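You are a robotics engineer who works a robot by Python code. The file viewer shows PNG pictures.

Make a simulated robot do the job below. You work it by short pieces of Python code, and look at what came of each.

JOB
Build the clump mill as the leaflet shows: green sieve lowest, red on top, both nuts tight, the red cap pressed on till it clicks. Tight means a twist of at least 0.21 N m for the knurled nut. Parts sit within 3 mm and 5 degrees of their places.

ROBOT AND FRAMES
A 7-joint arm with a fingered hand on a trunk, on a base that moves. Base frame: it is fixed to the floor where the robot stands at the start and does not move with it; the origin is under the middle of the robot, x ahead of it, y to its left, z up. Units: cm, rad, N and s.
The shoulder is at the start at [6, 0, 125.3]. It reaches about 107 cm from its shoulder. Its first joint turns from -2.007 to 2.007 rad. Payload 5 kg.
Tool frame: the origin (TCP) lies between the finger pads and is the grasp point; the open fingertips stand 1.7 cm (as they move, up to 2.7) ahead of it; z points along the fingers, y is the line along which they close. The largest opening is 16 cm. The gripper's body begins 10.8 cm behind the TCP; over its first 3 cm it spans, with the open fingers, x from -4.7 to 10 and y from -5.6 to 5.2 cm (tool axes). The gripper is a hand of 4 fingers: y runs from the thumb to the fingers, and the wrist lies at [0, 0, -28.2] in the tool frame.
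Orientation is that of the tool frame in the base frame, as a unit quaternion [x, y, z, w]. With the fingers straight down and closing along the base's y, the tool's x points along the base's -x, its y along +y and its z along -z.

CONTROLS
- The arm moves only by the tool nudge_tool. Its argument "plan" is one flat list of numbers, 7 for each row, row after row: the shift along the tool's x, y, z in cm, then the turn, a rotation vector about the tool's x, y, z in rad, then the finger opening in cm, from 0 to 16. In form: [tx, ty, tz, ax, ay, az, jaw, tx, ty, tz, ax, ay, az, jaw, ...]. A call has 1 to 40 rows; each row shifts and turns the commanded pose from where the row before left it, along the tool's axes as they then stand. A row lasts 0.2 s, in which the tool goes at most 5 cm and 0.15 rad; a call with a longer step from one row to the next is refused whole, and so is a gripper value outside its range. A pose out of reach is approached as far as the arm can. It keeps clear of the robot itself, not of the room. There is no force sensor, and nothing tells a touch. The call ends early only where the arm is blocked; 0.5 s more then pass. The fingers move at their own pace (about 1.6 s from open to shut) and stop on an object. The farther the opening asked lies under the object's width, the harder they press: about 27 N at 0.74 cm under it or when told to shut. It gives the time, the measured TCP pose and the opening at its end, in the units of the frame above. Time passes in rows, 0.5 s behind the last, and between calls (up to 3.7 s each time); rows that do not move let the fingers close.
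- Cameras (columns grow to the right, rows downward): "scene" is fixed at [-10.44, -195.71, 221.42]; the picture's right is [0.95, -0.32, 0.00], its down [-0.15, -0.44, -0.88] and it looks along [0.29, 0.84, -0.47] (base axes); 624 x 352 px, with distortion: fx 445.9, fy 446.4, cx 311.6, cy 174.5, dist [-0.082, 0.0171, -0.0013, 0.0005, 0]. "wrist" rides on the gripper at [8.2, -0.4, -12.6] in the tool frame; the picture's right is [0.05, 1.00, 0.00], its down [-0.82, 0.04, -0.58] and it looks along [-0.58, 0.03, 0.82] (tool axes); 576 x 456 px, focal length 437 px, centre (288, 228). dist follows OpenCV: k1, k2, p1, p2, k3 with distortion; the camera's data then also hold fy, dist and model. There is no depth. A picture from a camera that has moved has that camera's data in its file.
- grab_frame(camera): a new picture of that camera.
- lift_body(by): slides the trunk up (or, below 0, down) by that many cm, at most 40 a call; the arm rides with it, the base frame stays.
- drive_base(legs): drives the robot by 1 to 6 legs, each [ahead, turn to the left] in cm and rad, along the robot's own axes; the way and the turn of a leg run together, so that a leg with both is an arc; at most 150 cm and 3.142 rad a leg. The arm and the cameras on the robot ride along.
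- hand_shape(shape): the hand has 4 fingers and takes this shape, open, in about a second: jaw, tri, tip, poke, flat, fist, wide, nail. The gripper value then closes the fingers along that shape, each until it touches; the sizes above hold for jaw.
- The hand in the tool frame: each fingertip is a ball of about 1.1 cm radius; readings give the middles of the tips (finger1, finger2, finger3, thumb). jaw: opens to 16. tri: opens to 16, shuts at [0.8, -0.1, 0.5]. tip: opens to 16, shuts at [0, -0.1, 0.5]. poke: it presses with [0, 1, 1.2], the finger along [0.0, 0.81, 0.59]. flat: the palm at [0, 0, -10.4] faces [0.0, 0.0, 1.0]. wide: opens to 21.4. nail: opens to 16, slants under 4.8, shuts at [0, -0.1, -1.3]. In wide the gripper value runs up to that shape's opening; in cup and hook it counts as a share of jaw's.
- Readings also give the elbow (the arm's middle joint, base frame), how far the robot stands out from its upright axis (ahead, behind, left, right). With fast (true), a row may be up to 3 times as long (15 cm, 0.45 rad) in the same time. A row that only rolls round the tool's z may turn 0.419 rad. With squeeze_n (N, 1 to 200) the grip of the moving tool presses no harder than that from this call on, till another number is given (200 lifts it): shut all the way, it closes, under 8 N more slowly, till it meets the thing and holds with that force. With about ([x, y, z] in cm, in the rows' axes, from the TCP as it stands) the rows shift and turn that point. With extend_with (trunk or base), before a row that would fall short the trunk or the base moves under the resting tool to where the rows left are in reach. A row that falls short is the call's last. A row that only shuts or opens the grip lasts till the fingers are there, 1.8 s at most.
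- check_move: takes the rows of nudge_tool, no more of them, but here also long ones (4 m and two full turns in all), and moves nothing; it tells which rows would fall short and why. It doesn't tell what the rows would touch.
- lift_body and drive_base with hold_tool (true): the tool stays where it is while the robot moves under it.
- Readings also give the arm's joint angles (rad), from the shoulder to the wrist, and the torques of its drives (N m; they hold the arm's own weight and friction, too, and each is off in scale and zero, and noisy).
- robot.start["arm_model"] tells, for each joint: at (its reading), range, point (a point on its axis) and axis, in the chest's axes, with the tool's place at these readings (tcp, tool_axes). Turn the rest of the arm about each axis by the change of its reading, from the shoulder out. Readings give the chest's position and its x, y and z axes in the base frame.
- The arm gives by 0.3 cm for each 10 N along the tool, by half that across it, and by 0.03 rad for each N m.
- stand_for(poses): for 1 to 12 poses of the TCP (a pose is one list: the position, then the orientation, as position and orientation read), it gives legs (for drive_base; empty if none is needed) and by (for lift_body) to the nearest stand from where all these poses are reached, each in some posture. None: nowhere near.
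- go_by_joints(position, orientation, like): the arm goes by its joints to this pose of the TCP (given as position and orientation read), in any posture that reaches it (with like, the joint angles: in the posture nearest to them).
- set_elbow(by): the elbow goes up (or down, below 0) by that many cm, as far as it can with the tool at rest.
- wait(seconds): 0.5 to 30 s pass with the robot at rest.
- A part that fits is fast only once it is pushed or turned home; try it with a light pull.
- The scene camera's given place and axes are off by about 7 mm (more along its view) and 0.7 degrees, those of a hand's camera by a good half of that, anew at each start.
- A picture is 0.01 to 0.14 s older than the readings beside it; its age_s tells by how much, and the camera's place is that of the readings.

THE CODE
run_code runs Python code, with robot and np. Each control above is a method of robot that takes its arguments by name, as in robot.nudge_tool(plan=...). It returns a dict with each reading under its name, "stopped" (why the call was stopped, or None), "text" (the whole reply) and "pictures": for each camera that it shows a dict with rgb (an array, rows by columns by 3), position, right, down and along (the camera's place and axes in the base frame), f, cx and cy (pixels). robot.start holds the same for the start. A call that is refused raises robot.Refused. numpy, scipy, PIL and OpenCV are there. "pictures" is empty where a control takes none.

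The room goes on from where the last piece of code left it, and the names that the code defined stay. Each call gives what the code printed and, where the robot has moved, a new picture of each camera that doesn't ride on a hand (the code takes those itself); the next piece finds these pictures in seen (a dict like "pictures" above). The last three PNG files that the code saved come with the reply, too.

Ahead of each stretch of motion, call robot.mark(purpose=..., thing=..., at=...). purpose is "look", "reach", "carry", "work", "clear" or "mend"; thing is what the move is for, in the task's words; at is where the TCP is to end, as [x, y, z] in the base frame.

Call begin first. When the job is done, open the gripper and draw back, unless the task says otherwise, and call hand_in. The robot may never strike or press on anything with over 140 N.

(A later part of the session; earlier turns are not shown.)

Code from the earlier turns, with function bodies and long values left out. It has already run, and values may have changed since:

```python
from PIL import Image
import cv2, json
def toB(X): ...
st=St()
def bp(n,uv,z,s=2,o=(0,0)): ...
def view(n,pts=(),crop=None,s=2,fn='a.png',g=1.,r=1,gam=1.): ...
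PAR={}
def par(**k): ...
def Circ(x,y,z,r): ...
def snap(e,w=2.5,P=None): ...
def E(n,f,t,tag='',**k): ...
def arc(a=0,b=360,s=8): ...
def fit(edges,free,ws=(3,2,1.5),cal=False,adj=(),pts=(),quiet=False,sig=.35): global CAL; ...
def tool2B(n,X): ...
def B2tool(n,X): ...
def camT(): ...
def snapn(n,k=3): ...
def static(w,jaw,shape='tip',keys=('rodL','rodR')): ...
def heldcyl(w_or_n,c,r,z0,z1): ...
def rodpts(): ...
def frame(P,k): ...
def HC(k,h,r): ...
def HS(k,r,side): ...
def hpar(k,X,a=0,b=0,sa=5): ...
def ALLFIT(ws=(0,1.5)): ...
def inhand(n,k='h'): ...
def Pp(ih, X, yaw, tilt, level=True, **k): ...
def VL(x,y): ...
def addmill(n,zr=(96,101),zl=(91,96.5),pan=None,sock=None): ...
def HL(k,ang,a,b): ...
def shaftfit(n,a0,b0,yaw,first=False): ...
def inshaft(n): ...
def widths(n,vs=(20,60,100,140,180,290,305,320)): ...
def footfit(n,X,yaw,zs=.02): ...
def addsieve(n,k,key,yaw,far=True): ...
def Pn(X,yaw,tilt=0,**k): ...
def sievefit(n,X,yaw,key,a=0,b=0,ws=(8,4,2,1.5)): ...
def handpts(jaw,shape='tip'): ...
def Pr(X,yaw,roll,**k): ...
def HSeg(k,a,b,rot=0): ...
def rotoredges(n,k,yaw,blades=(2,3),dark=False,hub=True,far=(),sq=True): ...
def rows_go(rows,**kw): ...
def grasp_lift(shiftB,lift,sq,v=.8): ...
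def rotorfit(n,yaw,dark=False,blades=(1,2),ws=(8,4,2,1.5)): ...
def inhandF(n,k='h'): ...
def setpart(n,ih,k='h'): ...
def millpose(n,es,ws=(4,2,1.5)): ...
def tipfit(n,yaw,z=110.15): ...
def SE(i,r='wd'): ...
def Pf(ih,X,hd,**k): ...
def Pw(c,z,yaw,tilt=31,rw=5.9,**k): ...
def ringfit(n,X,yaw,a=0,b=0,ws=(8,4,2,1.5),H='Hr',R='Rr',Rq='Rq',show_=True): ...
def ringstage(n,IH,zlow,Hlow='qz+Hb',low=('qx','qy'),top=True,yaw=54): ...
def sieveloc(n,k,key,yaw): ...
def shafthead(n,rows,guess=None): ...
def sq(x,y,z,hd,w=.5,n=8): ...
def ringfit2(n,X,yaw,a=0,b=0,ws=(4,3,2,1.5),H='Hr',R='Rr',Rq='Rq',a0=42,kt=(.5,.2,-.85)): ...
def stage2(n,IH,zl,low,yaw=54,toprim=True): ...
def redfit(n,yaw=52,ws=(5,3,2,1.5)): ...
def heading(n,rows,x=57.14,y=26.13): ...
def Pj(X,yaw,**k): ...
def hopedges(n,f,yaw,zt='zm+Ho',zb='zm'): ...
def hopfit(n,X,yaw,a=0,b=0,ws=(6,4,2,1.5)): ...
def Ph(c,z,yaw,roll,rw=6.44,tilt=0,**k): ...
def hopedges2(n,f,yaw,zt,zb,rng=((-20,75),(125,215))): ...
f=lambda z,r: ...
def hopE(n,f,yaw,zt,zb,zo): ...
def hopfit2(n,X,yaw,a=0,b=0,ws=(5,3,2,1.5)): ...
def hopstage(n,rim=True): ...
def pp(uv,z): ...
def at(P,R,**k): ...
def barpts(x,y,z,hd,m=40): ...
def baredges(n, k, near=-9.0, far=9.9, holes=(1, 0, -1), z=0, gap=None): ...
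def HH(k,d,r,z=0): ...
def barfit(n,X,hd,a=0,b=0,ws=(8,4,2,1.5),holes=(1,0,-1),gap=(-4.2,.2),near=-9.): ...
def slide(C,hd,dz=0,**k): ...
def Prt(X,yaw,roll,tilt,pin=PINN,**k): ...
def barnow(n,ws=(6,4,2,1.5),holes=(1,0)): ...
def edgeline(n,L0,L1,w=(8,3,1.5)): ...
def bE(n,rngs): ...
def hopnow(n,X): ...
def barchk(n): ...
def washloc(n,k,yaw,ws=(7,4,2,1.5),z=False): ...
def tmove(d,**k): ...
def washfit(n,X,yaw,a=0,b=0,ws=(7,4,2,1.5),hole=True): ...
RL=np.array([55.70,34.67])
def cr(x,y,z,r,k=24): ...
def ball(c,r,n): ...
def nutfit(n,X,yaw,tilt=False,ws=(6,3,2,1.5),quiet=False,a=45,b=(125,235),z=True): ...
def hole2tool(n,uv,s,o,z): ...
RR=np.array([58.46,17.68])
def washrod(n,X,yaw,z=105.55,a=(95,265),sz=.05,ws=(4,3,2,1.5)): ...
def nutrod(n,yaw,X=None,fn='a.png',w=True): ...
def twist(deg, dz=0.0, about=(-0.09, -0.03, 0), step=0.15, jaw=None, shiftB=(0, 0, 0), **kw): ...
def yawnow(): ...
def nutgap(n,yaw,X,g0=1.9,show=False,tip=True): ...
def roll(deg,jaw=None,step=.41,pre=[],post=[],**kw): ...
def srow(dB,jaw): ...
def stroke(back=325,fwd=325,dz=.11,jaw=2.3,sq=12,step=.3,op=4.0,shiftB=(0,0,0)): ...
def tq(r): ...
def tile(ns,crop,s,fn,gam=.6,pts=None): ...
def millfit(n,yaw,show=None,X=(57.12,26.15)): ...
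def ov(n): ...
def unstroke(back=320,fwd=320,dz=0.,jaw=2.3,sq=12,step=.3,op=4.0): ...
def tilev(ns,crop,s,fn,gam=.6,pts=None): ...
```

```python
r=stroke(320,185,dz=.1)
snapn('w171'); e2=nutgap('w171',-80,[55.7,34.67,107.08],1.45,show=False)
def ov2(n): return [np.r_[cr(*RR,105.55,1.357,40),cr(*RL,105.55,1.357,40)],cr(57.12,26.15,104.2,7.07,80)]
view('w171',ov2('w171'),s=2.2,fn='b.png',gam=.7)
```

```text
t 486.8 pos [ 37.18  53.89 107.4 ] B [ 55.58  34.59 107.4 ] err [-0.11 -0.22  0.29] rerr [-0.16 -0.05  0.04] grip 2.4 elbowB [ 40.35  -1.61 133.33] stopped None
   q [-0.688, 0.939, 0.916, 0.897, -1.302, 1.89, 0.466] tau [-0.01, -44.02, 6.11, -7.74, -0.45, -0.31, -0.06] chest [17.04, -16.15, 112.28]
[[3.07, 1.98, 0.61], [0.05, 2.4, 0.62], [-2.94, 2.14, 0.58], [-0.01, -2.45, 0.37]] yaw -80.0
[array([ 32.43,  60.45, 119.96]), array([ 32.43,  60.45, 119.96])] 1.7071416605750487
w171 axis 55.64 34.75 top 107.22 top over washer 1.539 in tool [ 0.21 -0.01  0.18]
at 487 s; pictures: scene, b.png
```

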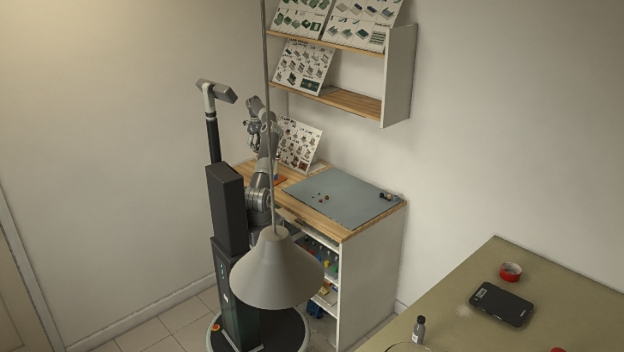

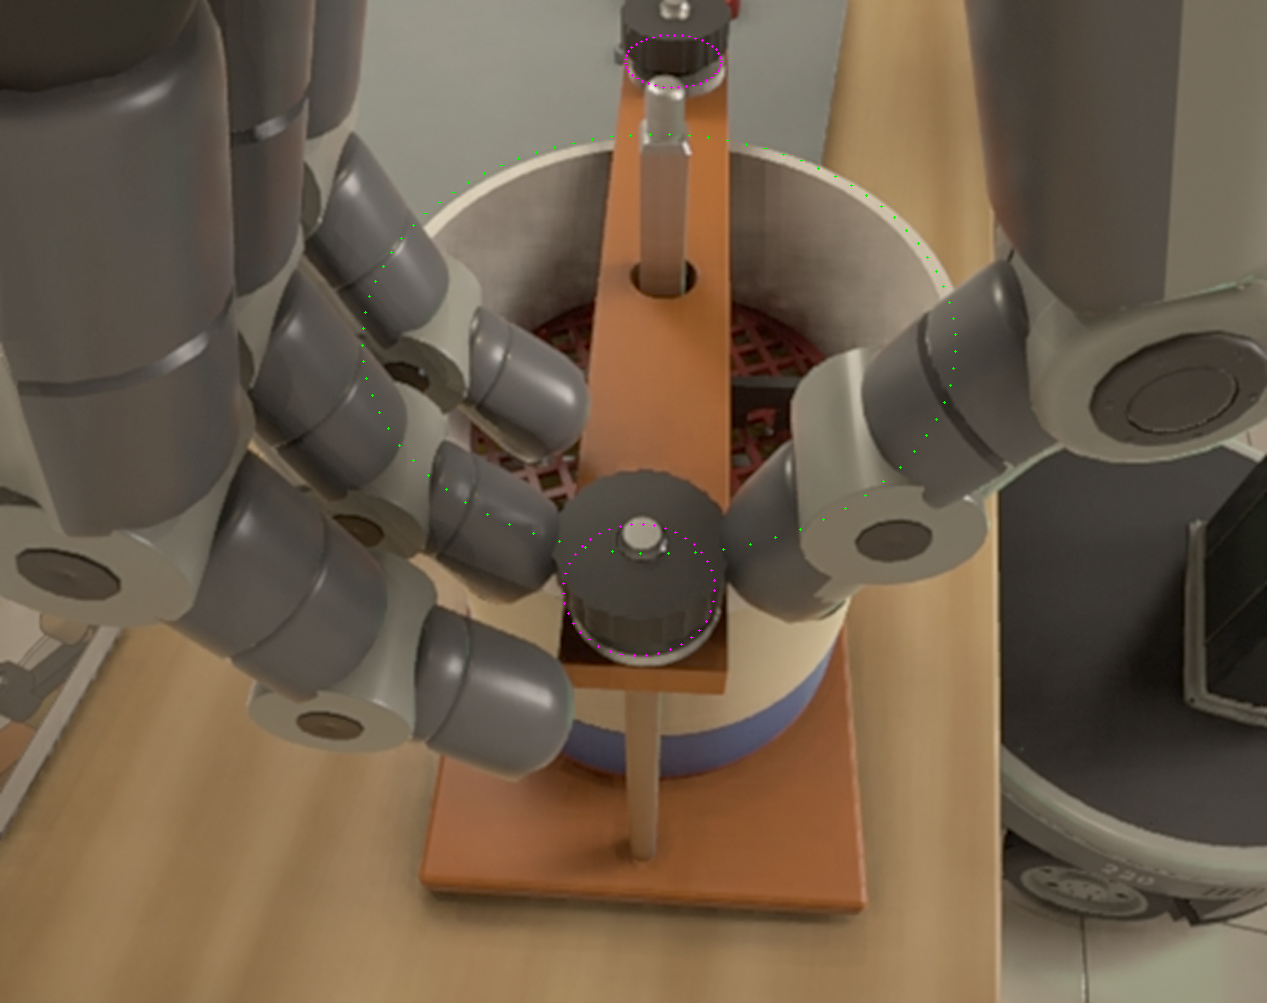

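```python
r=roll(135,step=.3)
snapn('w172'); e2=nutgap('w172',145,[55.7,34.67,107.05],1.33)
if abs(tq(r)[6])<.1:
    r=stroke(320,90,dz=.05)
    snapn('w173'); e2=nutgap('w173',15,[55.7,34.67,107.0],1.35,show=True)
```

```text
t 488.9 pos [ 37.15  54.04 107.36] B [ 55.62  34.74 107.36] err [-0.14 -0.07  0.25] rerr [ 0.11 -0.01 -0.09] grip 2.38 elbowB [ 39.1   -0.99 134.26] stopped None
   q [-0.744, 0.888, 0.745, 0.901, -1.131, 1.827, 2.8] tau [1.31, -43.35, 4.37, -7.92, -0.67, 0.43, 0.02] chest [16.78, -16.02, 112.33]
[[3.01, 1.93, 0.48], [0.01, 2.42, 0.74], [-2.94, 2.14, 0.58], [-0.01, -2.45, 0.37]] yaw 145.0
[array([ 45.32,  52.75, 119.96]), array([ 45.32,  52.75, 119.96])] 5.718105303768681
w172 axis 55.88 34.59 top 107.27 top over washer 1.175 in tool [ 0.26 -0.08  0.09]
t 496.1 pos [ 37.19  53.87 107.22] B [ 55.59  34.57 107.22] err [-0.1  -0.24  0.16] rerr [ 0.18 -0.18  0.14] grip 2.38 elbowB [ 41.56  -2.2  132.86] stopped None
   q [-0.66, 0.965, 1.002, 0.906, -1.381, 1.913, -1.182] tau [0.23, -44.44, 8.2, -6.69, 0.4, -0.07, -0.07] chest [16.8, -16.04, 112.28]
[[2.99, 1.77, 0.54], [0.01, 2.42, 0.74], [-2.99, 1.67, 0.49], [-0.03, -2.34, 0.26]] yaw 15.0
[array([ 31.12,  48.41, 119.84]), array([ 31.12,  48.41, 119.84])] 0.8811119233268356
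w173 axis 55.57 34.64 top 106.98 top over washer 1.541 in tool [0.01 0.04 0.26]
at 496 s; pictures: scene, a.png
```

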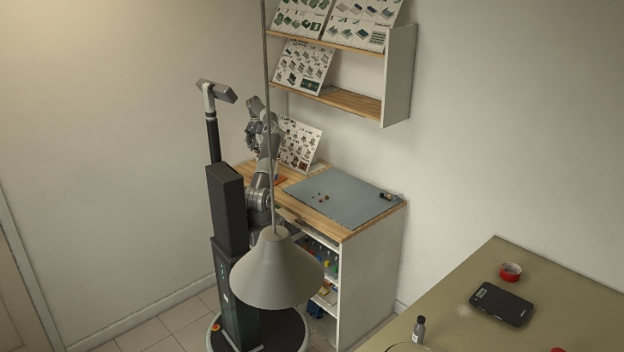

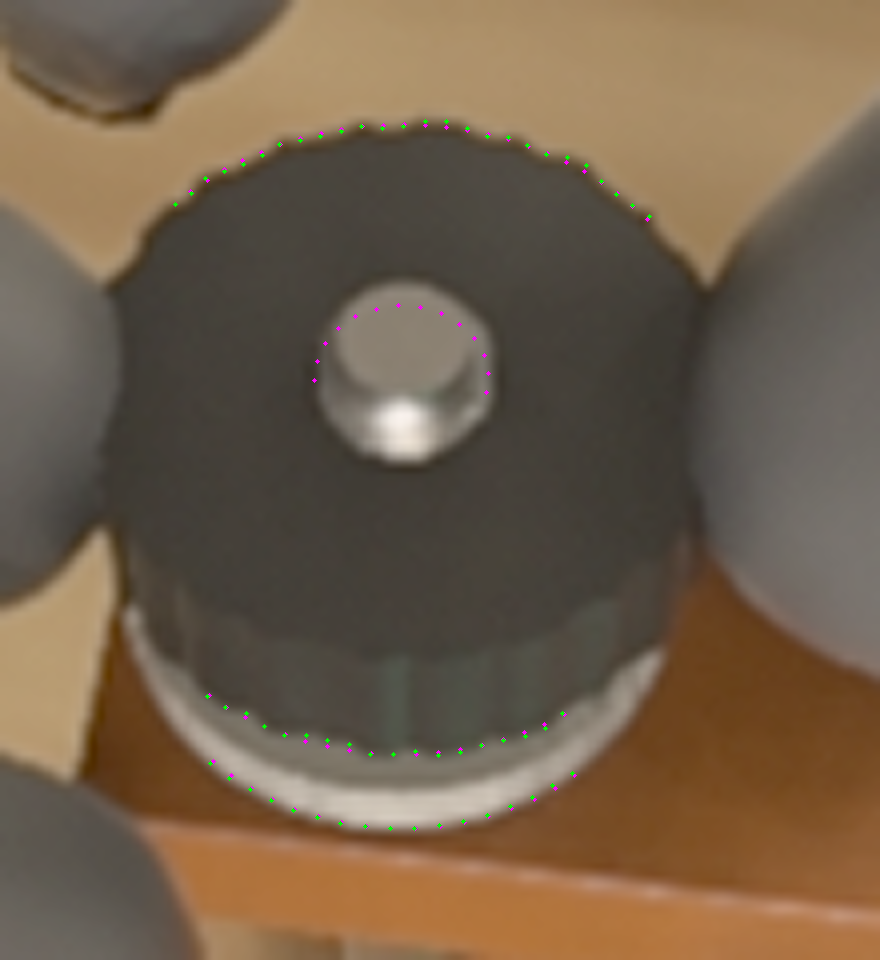

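```python
def knurl(n,yaw,X=None,N=None,quiet=False):
    if X is not None:
        par(qx=(X[0],1),qy=(X[1],1),qz=(X[2],1))
    es=[E(n,Circ('qx','qy','qz','Rn'),arc(yaw-50,yaw+50,2),'t'),E(n,Circ('qx','qy','qz-Hn','Rn'),arc(yaw+145,yaw+215,2),'b')]
    fit(es,'qx qy',ws=(7,4),quiet=True); fit(es,'qx qy qz',ws=(3,2,),quiet=True)
    e=E(n,Circ('qx','qy','qz','Rn'),arc(yaw-52,yaw+52,1),'t'); snap(e,2)
    P=bp(n,e['uv'],PAR['qz'],1); d=P[:,:2]-[PAR['qx'],PAR['qy']]; a=np.degrees(np.arctan2(d[:,1],d[:,0])); a=(a-yaw+180)%360-180; rr=np.hypot(*d.T)
    out=[]
    for NN in ([N] if N else range(14,32)):
        t=np.radians(a); A=np.c_[np.ones_like(t),t,t**2,t**3,np.cos(NN*t),np.sin(NN*t)]; c=np.linalg.lstsq(A,rr,rcond=None)[0]
        out.append((round(np.hypot(c[4],c[5]),4),NN,round(np.degrees(np.arctan2(c[5],c[4]))/NN,1)))
    b=max(out)
    if not quiet: print(n,'amp,N,phase in hand',b,'world',round((b[2]+yaw)%(360/b[1]),1),'nut in tool',B2tool(n,[PAR['qx'],PAR['qy'],PAR['qz']]))
    return b
for n,y in(('w166',105),('w167',150),('w168',105),('w169',145),('w170',145),('w171',-80),('w172',145),('w173',15)): knurl(n,y,tool2B(n,[0,-.05,.3]))
```

```text
w166 amp,N,phase in hand (np.float64(0.0143), 24, np.float64(-5.1)) world 9.9 nut in tool [-0.2  -0.08  0.48]
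w167 amp,N,phase in hand (np.float64(0.0145), 24, np.float64(-4.4)) world 10.6 nut in tool [-0.18 -0.13  0.46]
w168 amp,N,phase in hand (np.float64(0.0126), 24, np.float64(-3.8)) world 11.2 nut in tool [-0.09 -0.08  0.26]
w169 amp,N,phase in hand (np.float64(0.0152), 24, np.float64(0.9)) world 10.9 nut in tool [ 0.04 -0.13  0.39]
w170 amp,N,phase in hand (np.float64(0.0161), 25, np.float64(-0.2)) world 0.8 nut in tool [ 0.14 -0.15  0.28]
w171 amp,N,phase in hand (np.float64(0.0127), 23, np.float64(0.1)) world 14.0 nut in tool [ 0.22 -0.01  0.17]
w172 amp,N,phase in hand (np.float64(0.0143), 24, np.float64(0.8)) world 10.8 nut in tool [ 0.27 -0.08  0.08]
w173 amp,N,phase in hand (np.float64(0.0154), 24, np.float64(-3.5)) world 11.5 nut in tool [0.01 0.02 0.27]
at 496 s; pictures: none, as the robot has not moved
```

```python
cnt=174; ph0=knurl('w173',15,tool2B('w173',[0,0,.3]),N=24)[2]
for i in range(6):
    r=roll(37.5,step=.22); n=f'w{cnt}'; cnt+=1; snapn(n); ph=knurl(n,yawnow(),tool2B(n,[0,-.05,.3]),N=24)[2]
    d=(ph-ph0+7.5)%15-7.5; ph0=ph; print('   slip',round(d,1),'tau7',tq(r)[6])
    if abs(d)>2.5 or abs(tq(r)[6])>.13: break
view(n,[],crop=(190,170,390,350),s=5,fn='a.png',gam=.7)
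```

```text
w173 amp,N,phase in hand (np.float64(0.0154), 24, np.float64(-3.5)) world 11.5 nut in tool [0.01 0.02 0.27]
t 497.1 pos [ 37.14  53.92 107.25] B [ 55.56  34.64 107.25] err [-0.15 -0.19  0.19] rerr [-0.11 -0.12  0.03] grip 2.39 elbowB [ 41.26  -1.96 133.08] stopped None
   q [-0.672, 0.958, 0.972, 0.899, -1.356, 1.908, -0.532] tau [0.61, -43.05, 6.85, -7.31, -0.18, -0.04, 0.0] chest [16.78, -16.05, 112.29]
[[3.02, 2.04, 0.54], [0.01, 2.42, 0.74], [-2.98, 1.89, 0.63], [0.01, -2.49, 0.37]] yaw -22.5
[array([ 29.03,  53.37, 119.93]), array([ 29.03,  53.37, 119.93])] 3.4537125873131904
w174 amp,N,phase in hand (np.float64(0.0152), 24, np.float64(-2.0)) world 5.5 nut in tool [ 0.05 -0.02  0.28]
   slip 1.5 tau7 0.0
t 498.1 pos [ 37.27  54.03 107.36] B [ 55.72  34.69 107.36] err [-0.02 -0.08  0.3 ] rerr [ 0.07 -0.14  0.03] grip 2.38 elbowB [ 41.06  -1.85 132.91] stopped None
   q [-0.679, 0.949, 0.949, 0.901, -1.333, 1.895, 0.124] tau [0.99, -44.51, 7.22, -7.29, -0.29, -0.18, -0.01] chest [16.77, -16.03, 112.38]
[[3.02, 2.04, 0.54], [0.01, 2.42, 0.74], [-2.96, 2.04, 0.53], [0.01, -2.49, 0.37]] yaw -60.0
[array([ 30.39,  58.47, 119.96]), array([ 30.39,  58.47, 119.96])] 8.159163823911632
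w175 amp,N,phase in hand (np.float64(0.0219), 24, np.float64(-2.0)) world 13.0 nut in tool [ 0.13 -0.04  0.22]
   slip 0.0 tau7 -0.01
t 499.1 pos [ 37.34  53.94 107.43] B [ 55.75  34.58 107.43] err [ 0.05 -0.17  0.37] rerr [-0.07 -0.09  0.26] grip 2.39 elbowB [ 40.45  -1.96 133.23] stopped None
   q [-0.686, 0.942, 0.923, 0.899, -1.307, 1.89, 0.768] tau [0.66, -44.08, 6.63, -7.65, -0.36, -0.23, 0.01] chest [16.79, -16.06, 112.38]
[[3.02, 2.04, 0.54], [0.01, 2.42, 0.74], [-2.96, 2.04, 0.53], [0.06, -2.5, 0.43]] yaw -97.5
[array([ 34.54,  61.67, 119.98]), array([ 34.54,  61.67, 119.98])] 5.009975024366471
w176 amp,N,phase in hand (np.float64(0.0103), 24, np.float64(4.7)) world 12.2 nut in tool [ 0.5  -0.13 -0.1 ]
   slip 6.7 tau7 0.01
at 499 s; pictures: scene, a.png
```

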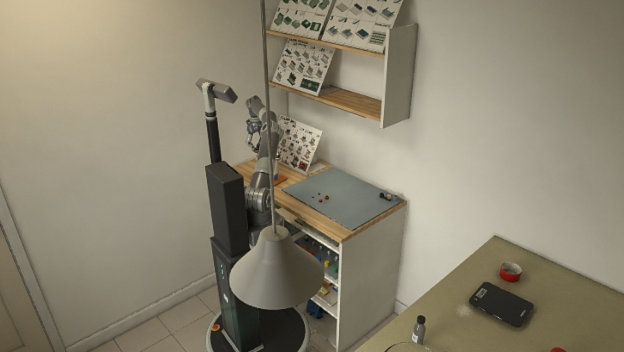

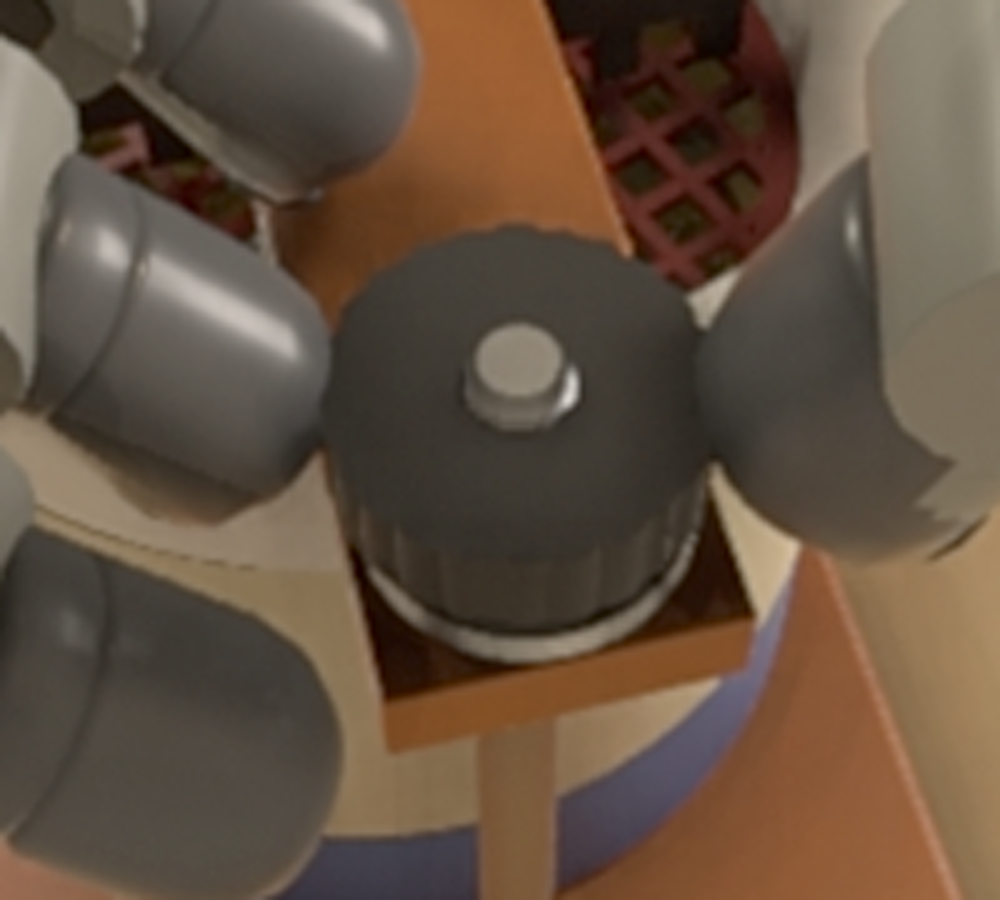

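```python
tile(['w174','w175','w176'],(245,200,340,310),5,'a.png',gam=.55)
print(st.r['text'])
```

```text
time: 499.1
position: [37.34, 53.94, 107.43]
orientation: [0.6, 0.8, 0.0, 0.001]
grip_width: 2.39
shape: jaw
fingertips: [[3.02, 2.04, 0.54], [0.01, 2.42, 0.74], [-2.96, 2.04, 0.53], [0.06, -2.5, 0.43]]
joint angles: [-0.686, 0.942, 0.923, 0.899, -1.307, 1.89, 0.768]
joint torques: [0.66, -44.08, 6.63, -7.65, -0.36, -0.23, 0.01]
elbow: [37.88, 14.33, 133.23]
joints allow a turn about the tool's z of: [2.269, -3.665]
trunk travel left (down, up): [-73.2, 25.8]
robot x, y, heading: [16.8, -16.38, 0.298]
stands out: [47.4, 30.2, 71.8, 34.5]
chest position: [16.79, -16.06, 112.38]
chest axes: [[0.956, 0.2935, 0.0], [-0.2935, 0.956, -0.0003], [0.0, 0.0003, 1.0]]
at 499 s; pictures: a.png
```

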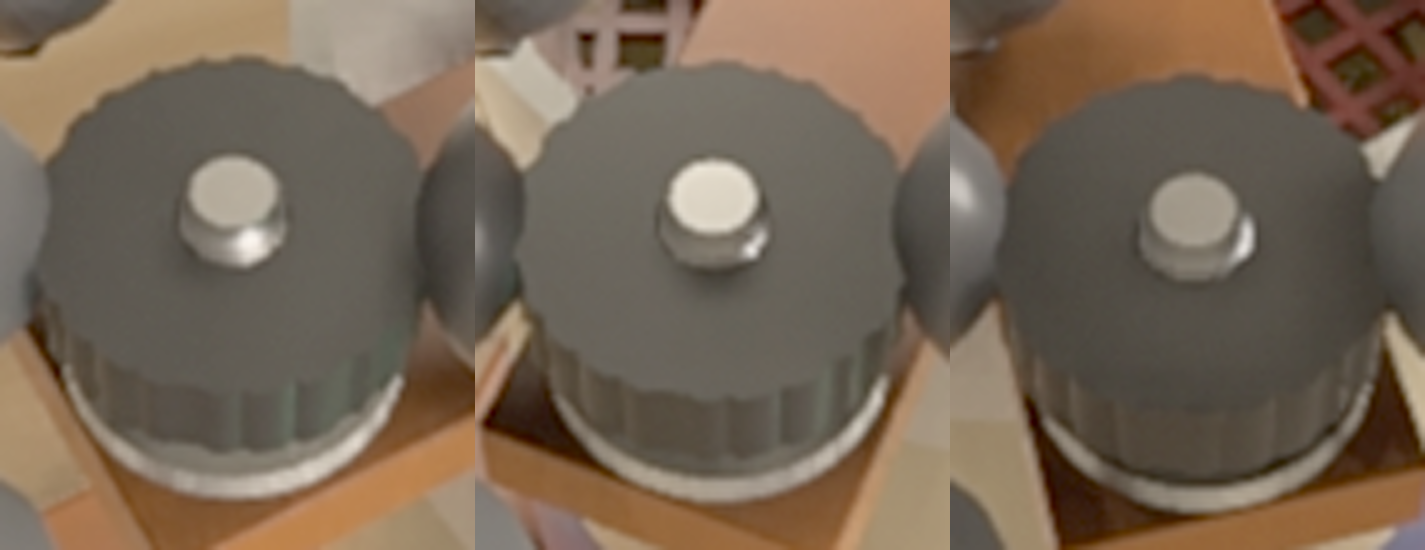

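```python
def knurl2(n,yaw,zt=107.0):
    # depth fixed by the known height of the nut's top
    X=tool2B(n,[0.1,-.05,.3]); par(qx=(X[0],1),qy=(X[1],1),qz=(X[2],.03))
    es=[E(n,Circ('qx','qy','qz','Rn'),arc(yaw-55,yaw+55,2),'t')]
    fit(es,'qx qy',ws=(7,4,2),quiet=True)
    e=E(n,Circ('qx','qy','qz','Rn'),arc(yaw-52,yaw+52,1),'t'); snap(e,2)
    P=bp(n,e['uv'],PAR['qz'],1); d=P[:,:2]-[PAR['qx'],PAR['qy']]; a=np.degrees(np.arctan2(d[:,1],d[:,0])); a=(a-yaw+180)%360-180; rr=np.hypot(*d.T)
    t=np.radians(a); A=np.c_[np.ones_like(t),t,t**2,t**3,np.cos(24*t),np.sin(24*t)]; c=np.linalg.lstsq(A,rr,rcond=None)[0]; ph=np.degrees(np.arctan2(c[5],c[4]))/24
    print(n,'amp',round(np.hypot(c[4],c[5]),3),'phase in hand',round(ph,1),'world',round((ph+yaw)%15,1),'nut in tool',B2tool(n,[PAR['qx'],PAR['qy'],PAR['qz']])); return ph
for n,y in(('w173',15),('w174',-22.5),('w175',-60),('w176',-97.5)): knurl2(n,y)
for i in range(2):
    r=roll(37.5,step=.22); n=f'w{cnt}'; cnt+=1; snapn(n); ph=knurl2(n,yawnow())
tile(['w176','w177','w178'],(245,200,340,310),5,'a.png',gam=.55)
```

```text
w173 amp 0.015 phase in hand -3.7 world 11.3 nut in tool [-0.02  0.03  0.3 ]
w174 amp 0.015 phase in hand -2.2 world 5.3 nut in tool [ 0.03 -0.02  0.3 ]
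w175 amp 0.016 phase in hand -1.2 world 13.8 nut in tool [ 0.07 -0.05  0.3 ]
w176 amp 0.011 phase in hand 3.9 world 11.4 nut in tool [ 0.2 -0.1  0.3]
t 500.2 pos [ 37.16  53.98 107.42] B [ 55.6   34.69 107.42] err [-0.13 -0.13  0.36] rerr [ 0.09  0.06 -0.1 ] grip 2.39 elbowB [ 40.5   -1.97 133.55] stopped None
   q [-0.693, 0.929, 0.892, 0.904, -1.271, 1.871, 1.429] tau [0.35, -44.71, 6.54, -7.48, -0.02, -0.32, -0.03] chest [16.88, -16.19, 112.36]
[[3.02, 2.04, 0.54], [0.01, 2.42, 0.74], [-2.96, 2.04, 0.53], [0.06, -2.5, 0.43]] yaw -135.0
[array([ 39.85,  61.69, 119.92]), array([ 39.85,  61.69, 119.92])] 10.695949581708902
w177 amp 0.015 phase in hand 5.1 world 5.1 nut in tool [ 0.11 -0.09  0.3 ]
t 501.4 pos [ 37.17  53.99 107.42] B [ 55.62  34.69 107.42] err [-0.12 -0.12  0.36] rerr [0.08 0.14 0.07] grip 2.35 elbowB [ 39.94  -1.58 133.52] stopped None
   q [-0.709, 0.92, 0.85, 0.899, -1.232, 1.864, 2.072] tau [1.7, -43.2, 4.88, -8.21, -0.75, -0.23, -0.01] chest [16.93, -16.09, 112.34]
[[2.96, 2.02, 0.68], [0.01, 2.42, 0.74], [-3.0, 1.88, 0.64], [0.06, -2.5, 0.43]] yaw -172.5
[array([ 44.04,  58.52, 119.84]), array([ 44.04,  58.52, 119.84])] 3.642904280376868
w178 amp 0.015 phase in hand 4.4 world 11.9 nut in tool [ 0.13 -0.11  0.3 ]
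at 501 s; pictures: scene, a.png
```

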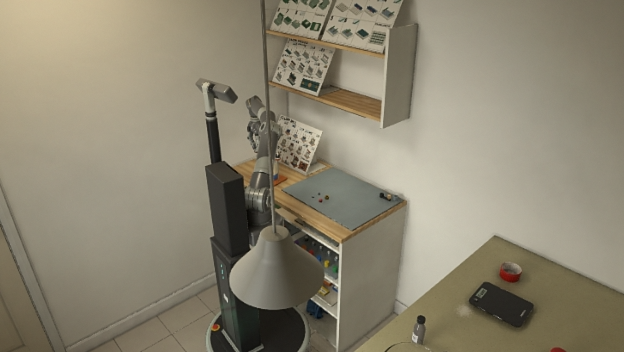

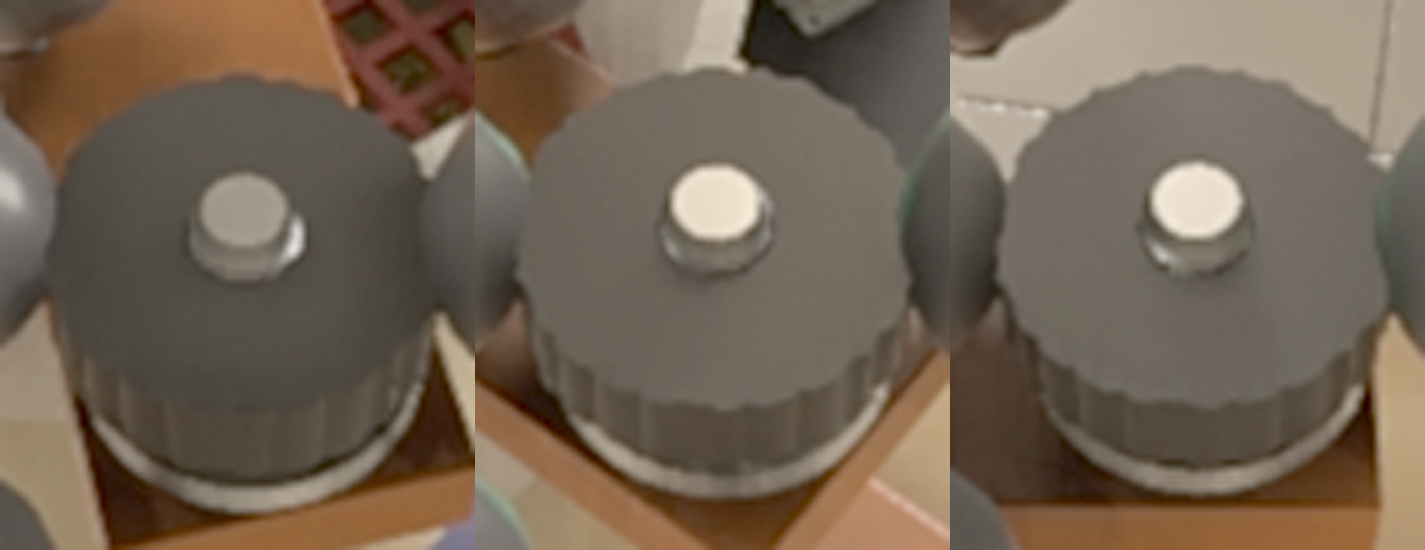

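```python
def piece(deg,step=.22,**kw):
    global cnt,ph0
    r=roll(deg,step=step,**kw); n=f'w{cnt}'; cnt+=1; snapn(n); ph=knurl2(n,yawnow()); d=(ph-ph0+7.5)%15-7.5; ph0=ph; print('   SLIP',round(d,1),'tau7',tq(r)[6]); return d,tq(r)[6],n
ph0=4.4
d,t7,n=piece(37.5)
view(n,[],crop=(190,170,390,350),s=5,fn='a.png',gam=.7)
e2=nutgap(n,yawnow(),[55.7,34.67,106.95],1.3)
```

```text
t 502.4 pos [ 37.27  53.97 107.32] B [ 55.7   34.63 107.32] err [-0.02 -0.14  0.26] rerr [ 0.33 -0.25  0.08] grip 2.32 elbowB [ 39.35  -1.45 134.22] stopped None
   q [-0.721, 0.901, 0.805, 0.906, -1.189, 1.841, 2.724] tau [0.26, -44.35, 5.63, -8.01, -0.11, 0.33, -0.03] chest [16.89, -16.12, 112.24]
[[2.96, 2.02, 0.68], [0.04, 2.28, 0.72], [-3.0, 1.88, 0.64], [0.06, -2.5, 0.43]] yaw 150.0
[array([ 45.36,  53.43, 120.  ]), array([ 45.36,  53.43, 120.  ])] 1.573900209145549
w179 amp 0.013 phase in hand -2.5 world 12.5 nut in tool [ 0.03 -0.13  0.3 ]
   SLIP -6.9 tau7 -0.03
w179 axis 55.75 34.72 top 107.03 top over washer 1.198 in tool [ 0.02 -0.12  0.32]
at 502 s; pictures: scene, a.png
```

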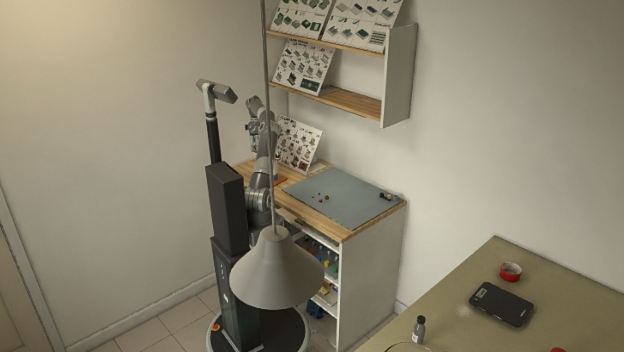

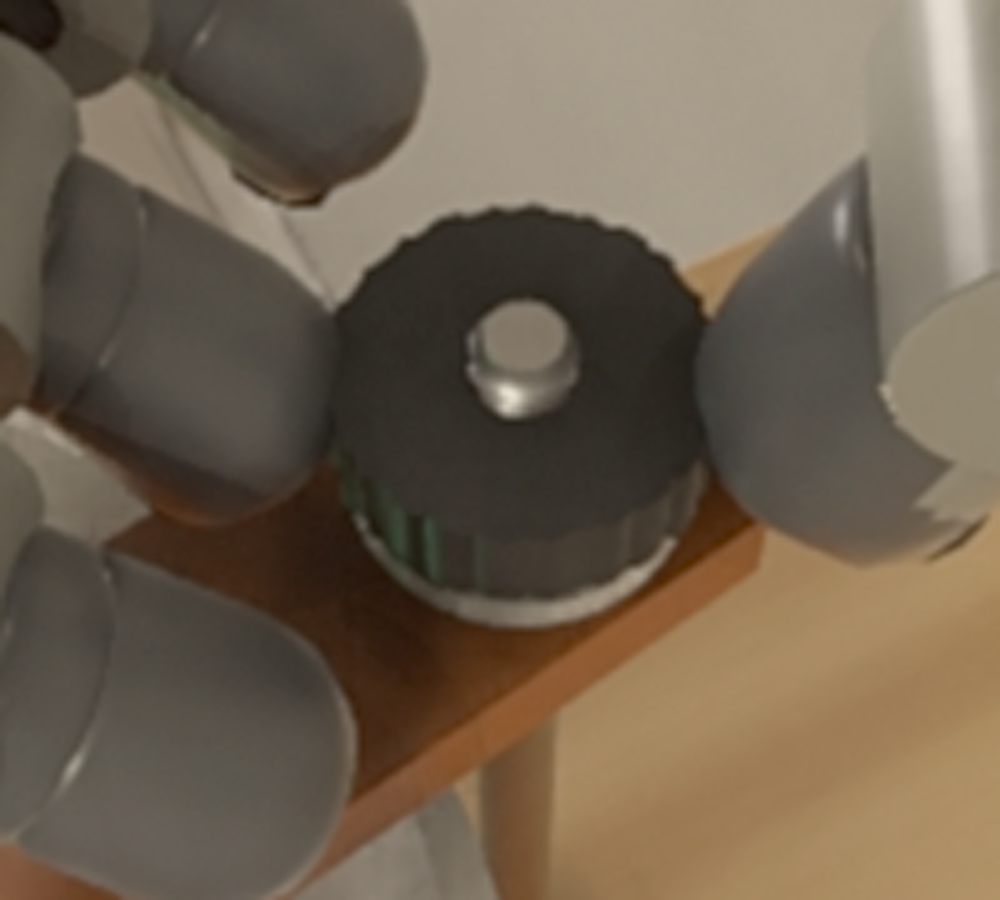

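```python
n=14; rows=[[0,0,0,0,0,0,4.0]]+[[0,0,0,0,0,-np.radians(315)/n,4.0]]*n+[[0,0,0.04,0,0,0,4.0],[0,0,0,0,0,0,2.1],[0,0,0,0,0,0,2.1],[0,0,0,0,0,0,2.1]]
robot.mark(purpose="work",thing="tighten the second knurled nut",at=[float(x) for x in st.p])
r=rows_go(rows,squeeze_n=30); print(r['fingertips'])
n=f'w{cnt}'; cnt+=1; snapn(n); ph0=knurl2(n,yawnow())
for i in range(3):
    d,t7,n=piece(37.5)
    if abs(t7)>.11: break
view(n,[],crop=(190,170,390,350),s=5,fn='a.png',gam=.7)
```

```text
t 508.6 pos [ 37.3   53.98 107.29] B [ 55.73  34.63 107.29] err [ 0.01 -0.13  0.27] rerr [0.15 0.05 0.06] grip 2.24 elbowB [ 41.64  -2.31 132.  ] stopped None
   q [-0.651, 0.983, 1.044, 0.899, -1.429, 1.934, -2.751] tau [-0.54, -43.43, 8.5, -5.61, 0.79, 0.22, -0.02] chest [16.9, -16.15, 112.28]
[[3.03, 1.81, 0.51], [-0.06, 2.43, 0.67], [-3.08, 1.63, 0.48], [0.05, -2.52, 0.43]]
[array([ 42.8 ,  47.8 , 119.89]), array([ 42.8 ,  47.8 , 119.89])] 5.581245685103964
w180 amp 0.013 phase in hand -2.1 world 12.9 nut in tool [-0.02 -0.02  0.3 ]
t 509.9 pos [ 37.34  53.98 107.31] B [ 55.77  34.61 107.31] err [ 0.05 -0.13  0.29] rerr [-0.   -0.   -0.03] grip 2.25 elbowB [ 41.94  -2.43 132.51] stopped None
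   q [-0.651, 0.977, 1.033, 0.906, -1.415, 1.923, -2.089] tau [-0.68, -42.4, 7.55, -5.73, 0.73, 0.6, 0.0] chest [16.85, -16.19, 112.37]
[[2.99, 1.75, 0.51], [-0.01, 2.31, 0.7], [-3.08, 1.63, 0.48], [0.0, -2.4, 0.39]] yaw 67.5
[array([ 37.92,  45.65, 119.93]), array([ 37.92,  45.65, 119.93])] 10.17342582439896
w181 amp 0.016 phase in hand 5.1 world 12.6 nut in tool [-0.01 -0.04  0.3 ]
   SLIP 7.3 tau7 0.0
t 510.9 pos [ 37.32  54.03 107.36] B [ 55.77  34.67 107.36] err [ 0.03 -0.08  0.34] rerr [0.1  0.05 0.35] grip 2.25 elbowB [ 41.35  -2.17 132.22] stopped None
   q [-0.661, 0.969, 1.005, 0.902, -1.388, 1.915, -1.443] tau [0.05, -44.21, 8.03, -7.04, 0.06, 0.0, 0.0] chest [16.83, -16.2, 112.39]
[[3.04, 1.93, 0.69], [-0.01, 2.31, 0.7], [-3.05, 1.75, 0.65], [0.0, -2.45, 0.38]] yaw 30.0
[array([ 32.78,  47.09, 119.85]), array([ 32.78,  47.09, 119.85])] 13.336418483999351
w182 amp 0.014 phase in hand -4.8 world 10.2 nut in tool [ 0.1  -0.08  0.3 ]
   SLIP 5.1 tau7 0.0
t 512.1 pos [ 37.33  54.   107.34] B [ 55.77  34.64 107.34] err [ 0.04 -0.11  0.32] rerr [-0.03  0.23  0.1 ] grip 2.24 elbowB [ 41.28  -2.17 132.83] stopped None
   q [-0.668, 0.958, 0.977, 0.899, -1.358, 1.906, -0.791] tau [0.46, -43.11, 6.77, -7.13, -0.31, 0.03, 0.0] chest [16.82, -16.2, 112.2]
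[[3.04, 1.93, 0.69], [-0.02, 2.42, 0.68], [-3.05, 1.75, 0.65], [0.0, -2.45, 0.38]] yaw -7.5
[array([ 29.54,  51.19, 119.81]), array([ 29.54,  51.19, 119.81])] 4.91050397985705
w183 amp 0.013 phase in hand -0.3 world 7.2 nut in tool [ 0.1  -0.03  0.3 ]
   SLIP 4.5 tau7 0.0
at 512 s; pictures: scene, a.png
```

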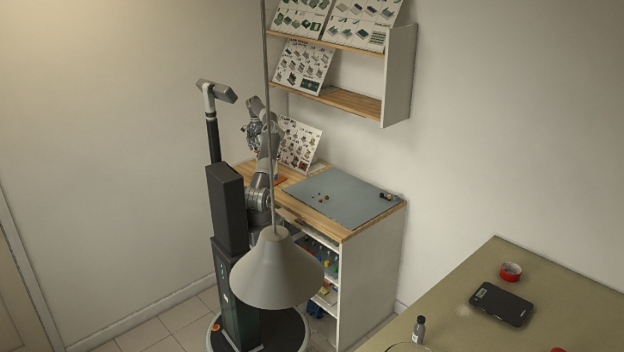

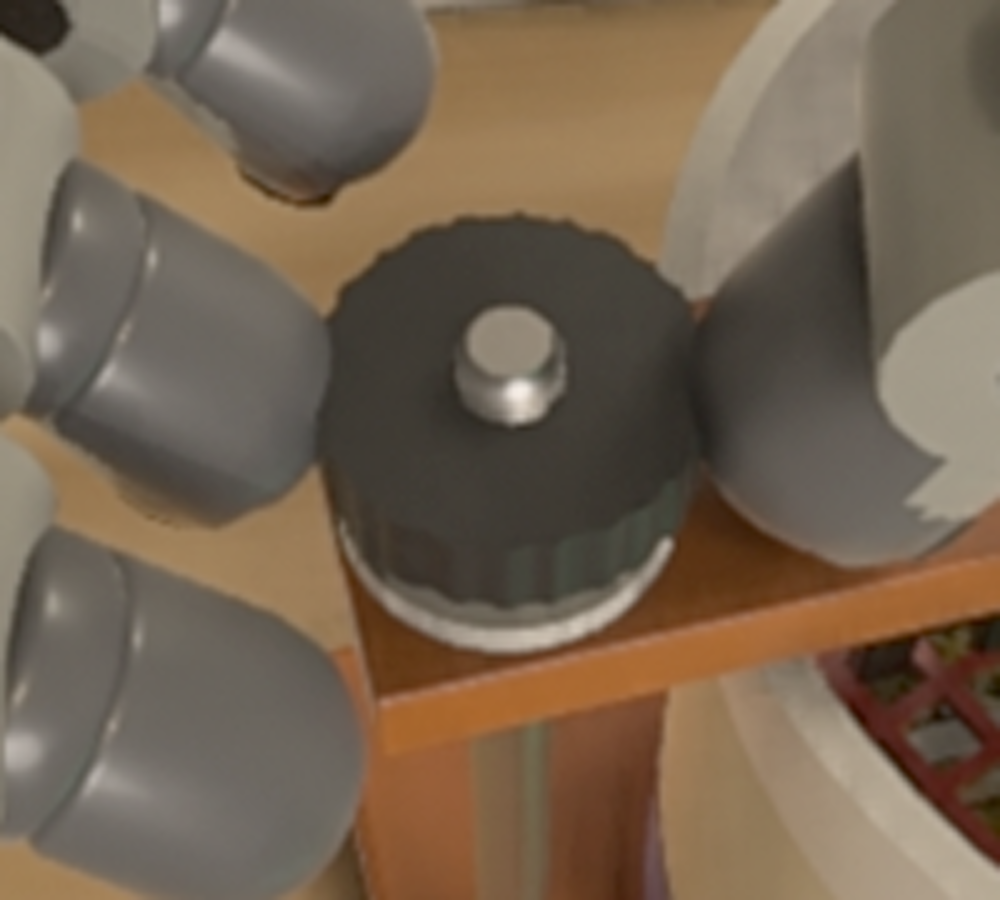

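```python
for i in range(2):
    d,t7,n=piece(10,step=.3)
tile(['w183','w184','w185'],(245,200,340,310),5,'a.png',gam=.55)
```

```text
t 512.9 pos [ 37.32  53.98 107.35] B [ 55.75  34.62 107.35] err [ 0.03 -0.13  0.33] rerr [0.11 0.12 0.31] grip 2.18 elbowB [ 41.47  -2.45 132.35] stopped None
   q [-0.665, 0.963, 0.991, 0.901, -1.374, 1.913, -0.62] tau [0.89, -44.15, 7.37, -7.22, -0.21, -0.22, 0.02] chest [16.84, -16.2, 112.19]
[[3.06, 1.79, 0.53], [-0.02, 2.42, 0.68], [-2.98, 1.72, 0.62], [0.0, -2.45, 0.38]] yaw -17.5
[array([ 29.33,  52.53, 119.99]), array([ 29.33,  52.53, 119.99])] 3.171578033625731
w184 amp 0.013 phase in hand 1.6 world 14.1 nut in tool [ 0.09 -0.02  0.3 ]
   SLIP 1.8 tau7 0.02
t 513.5 pos [ 37.37  53.98 107.37] B [ 55.8   34.6  107.37] err [ 0.08 -0.13  0.35] rerr [ 0.11 -0.    0.22] grip 2.25 elbowB [ 41.32  -1.89 132.63] stopped None
   q [-0.668, 0.956, 0.977, 0.901, -1.358, 1.906, -0.445] tau [0.52, -44.79, 7.47, -6.86, 0.22, 0.11, 0.01] chest [16.83, -16.18, 112.19]
[[2.98, 1.9, 0.44], [0.0, 2.4, 0.81], [-3.01, 1.86, 0.57], [0.0, -2.45, 0.38]] yaw -27.5
[array([ 29.04,  54.  , 120.01]), array([ 29.04,  54.  , 120.01])] 9.456027402128004
w185 amp 0.015 phase in hand -4.0 world 13.5 nut in tool [ 0.16 -0.02  0.3 ]
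   SLIP -5.6 tau7 0.01
at 514 s; pictures: scene, a.png
```

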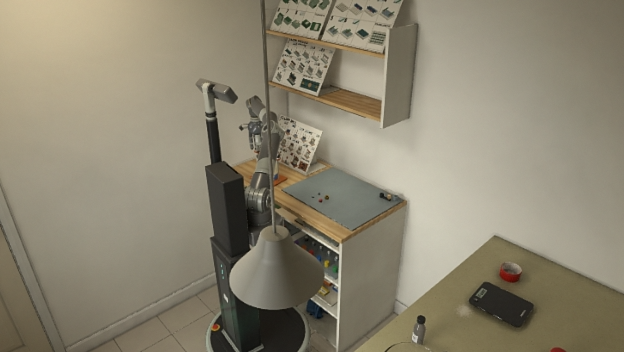

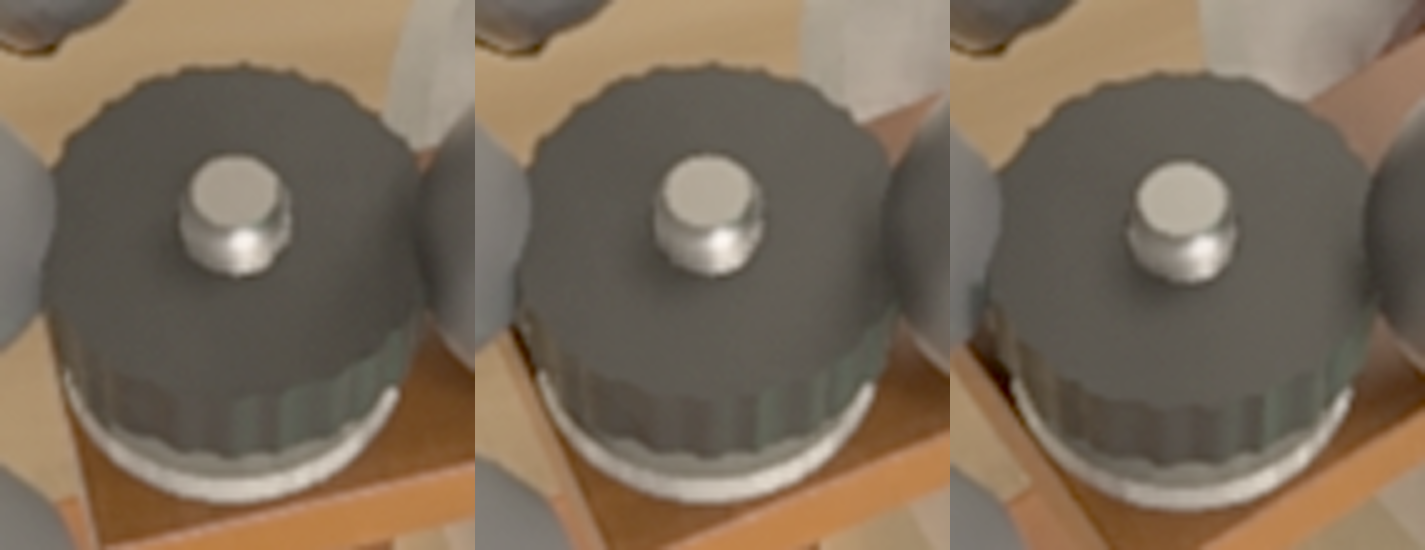

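```python
for i in range(3):
    r=rows_go([[0,0,0,0,0,np.radians(1.2),2.1]]); print(r['fingertips'])
n=f'w{cnt}'; cnt+=1; snapn(n); ph=knurl2(n,yawnow())
```

```text
t 514.4 pos [ 37.21  53.99 107.47] B [ 55.65  34.67 107.47] err [-0.08 -0.12  0.45] rerr [0.12 0.11 0.16] grip 2.17 elbowB [ 41.24  -2.22 132.64] stopped None
   q [-0.667, 0.956, 0.976, 0.904, -1.354, 1.904, -0.422] tau [0.09, -44.78, 7.85, -7.21, 0.27, 0.18, -0.02] chest [16.84, -16.19, 112.19]
[[3.04, 1.81, 0.54], [-0.02, 2.33, 0.7], [-2.96, 1.67, 0.63], [0.0, -2.45, 0.38]]
t 515.1 pos [ 37.21  54.03 107.46] B [ 55.67  34.71 107.46] err [-0.08 -0.08  0.44] rerr [0.12 0.11 0.44] grip 2.25 elbowB [ 41.1   -2.15 132.7 ] stopped None
   q [-0.67, 0.956, 0.974, 0.901, -1.354, 1.904, -0.407] tau [-0.16, -43.16, 7.27, -7.16, 0.19, 0.16, -0.02] chest [16.84, -16.19, 112.19]
[[2.93, 1.81, 0.51], [-0.02, 2.33, 0.7], [-2.95, 1.79, 0.57], [0.0, -2.45, 0.38]]
t 515.8 pos [ 37.18  53.97 107.44] B [ 55.62  34.67 107.44] err [-0.11 -0.14  0.42] rerr [ 0.23 -0.02  0.26] grip 2.18 elbowB [ 41.5   -2.12 133.1 ] stopped None
   q [-0.667, 0.953, 0.974, 0.908, -1.349, 1.897, -0.379] tau [0.25, -43.07, 7.41, -6.55, 0.36, 0.3, -0.05] chest [16.84, -16.2, 112.19]
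[[3.02, 1.87, 0.52], [-0.03, 2.43, 0.77], [-3.0, 1.71, 0.59], [0.0, -2.45, 0.38]]
[array([ 29.18,  54.5 , 119.88]), array([ 29.18,  54.5 , 119.88])] 1.3693436789311242
w186 amp 0.014 phase in hand -0.9 world 13.0 nut in tool [0.1  0.02 0.3 ]
at 516 s; pictures: scene
```

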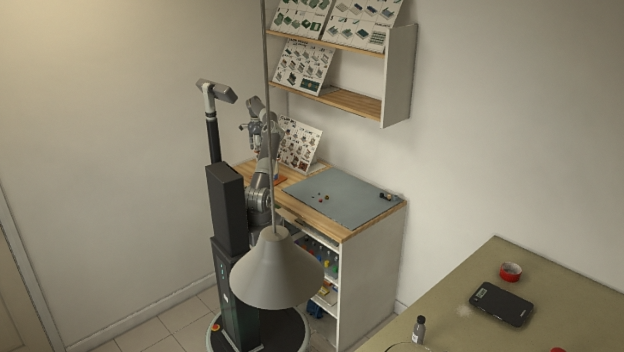

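```python
fr=[]
for i in range(8):
    g=robot.grab_frame(camera='wrist'); fr.append(g['pictures']['wrist']['rgb'].astype(float)); 
print(g.keys(), g['pictures']['wrist'].keys())
m=np.mean(fr,0)
from scipy.ndimage import gaussian_filter
d=np.std([gaussian_filter(f.mean(2)/f.mean(),1.0) for f in fr],0)
Image.fromarray(cv2.resize(np.clip(d*4000,0,255).astype(np.uint8),None,fx=2,fy=2)).save('a.png')
view(n,[],crop=(150,150,430,360),s=4,fn='b.png',gam=.7)
```

```text
dict_keys(['stopped', 'text', 'taken', 'pictures']) dict_keys(['position', 'right', 'down', 'along', 'f', 'cx', 'cy', 'age_s', 'rgb'])
at 516 s; pictures: a.png, b.png
```

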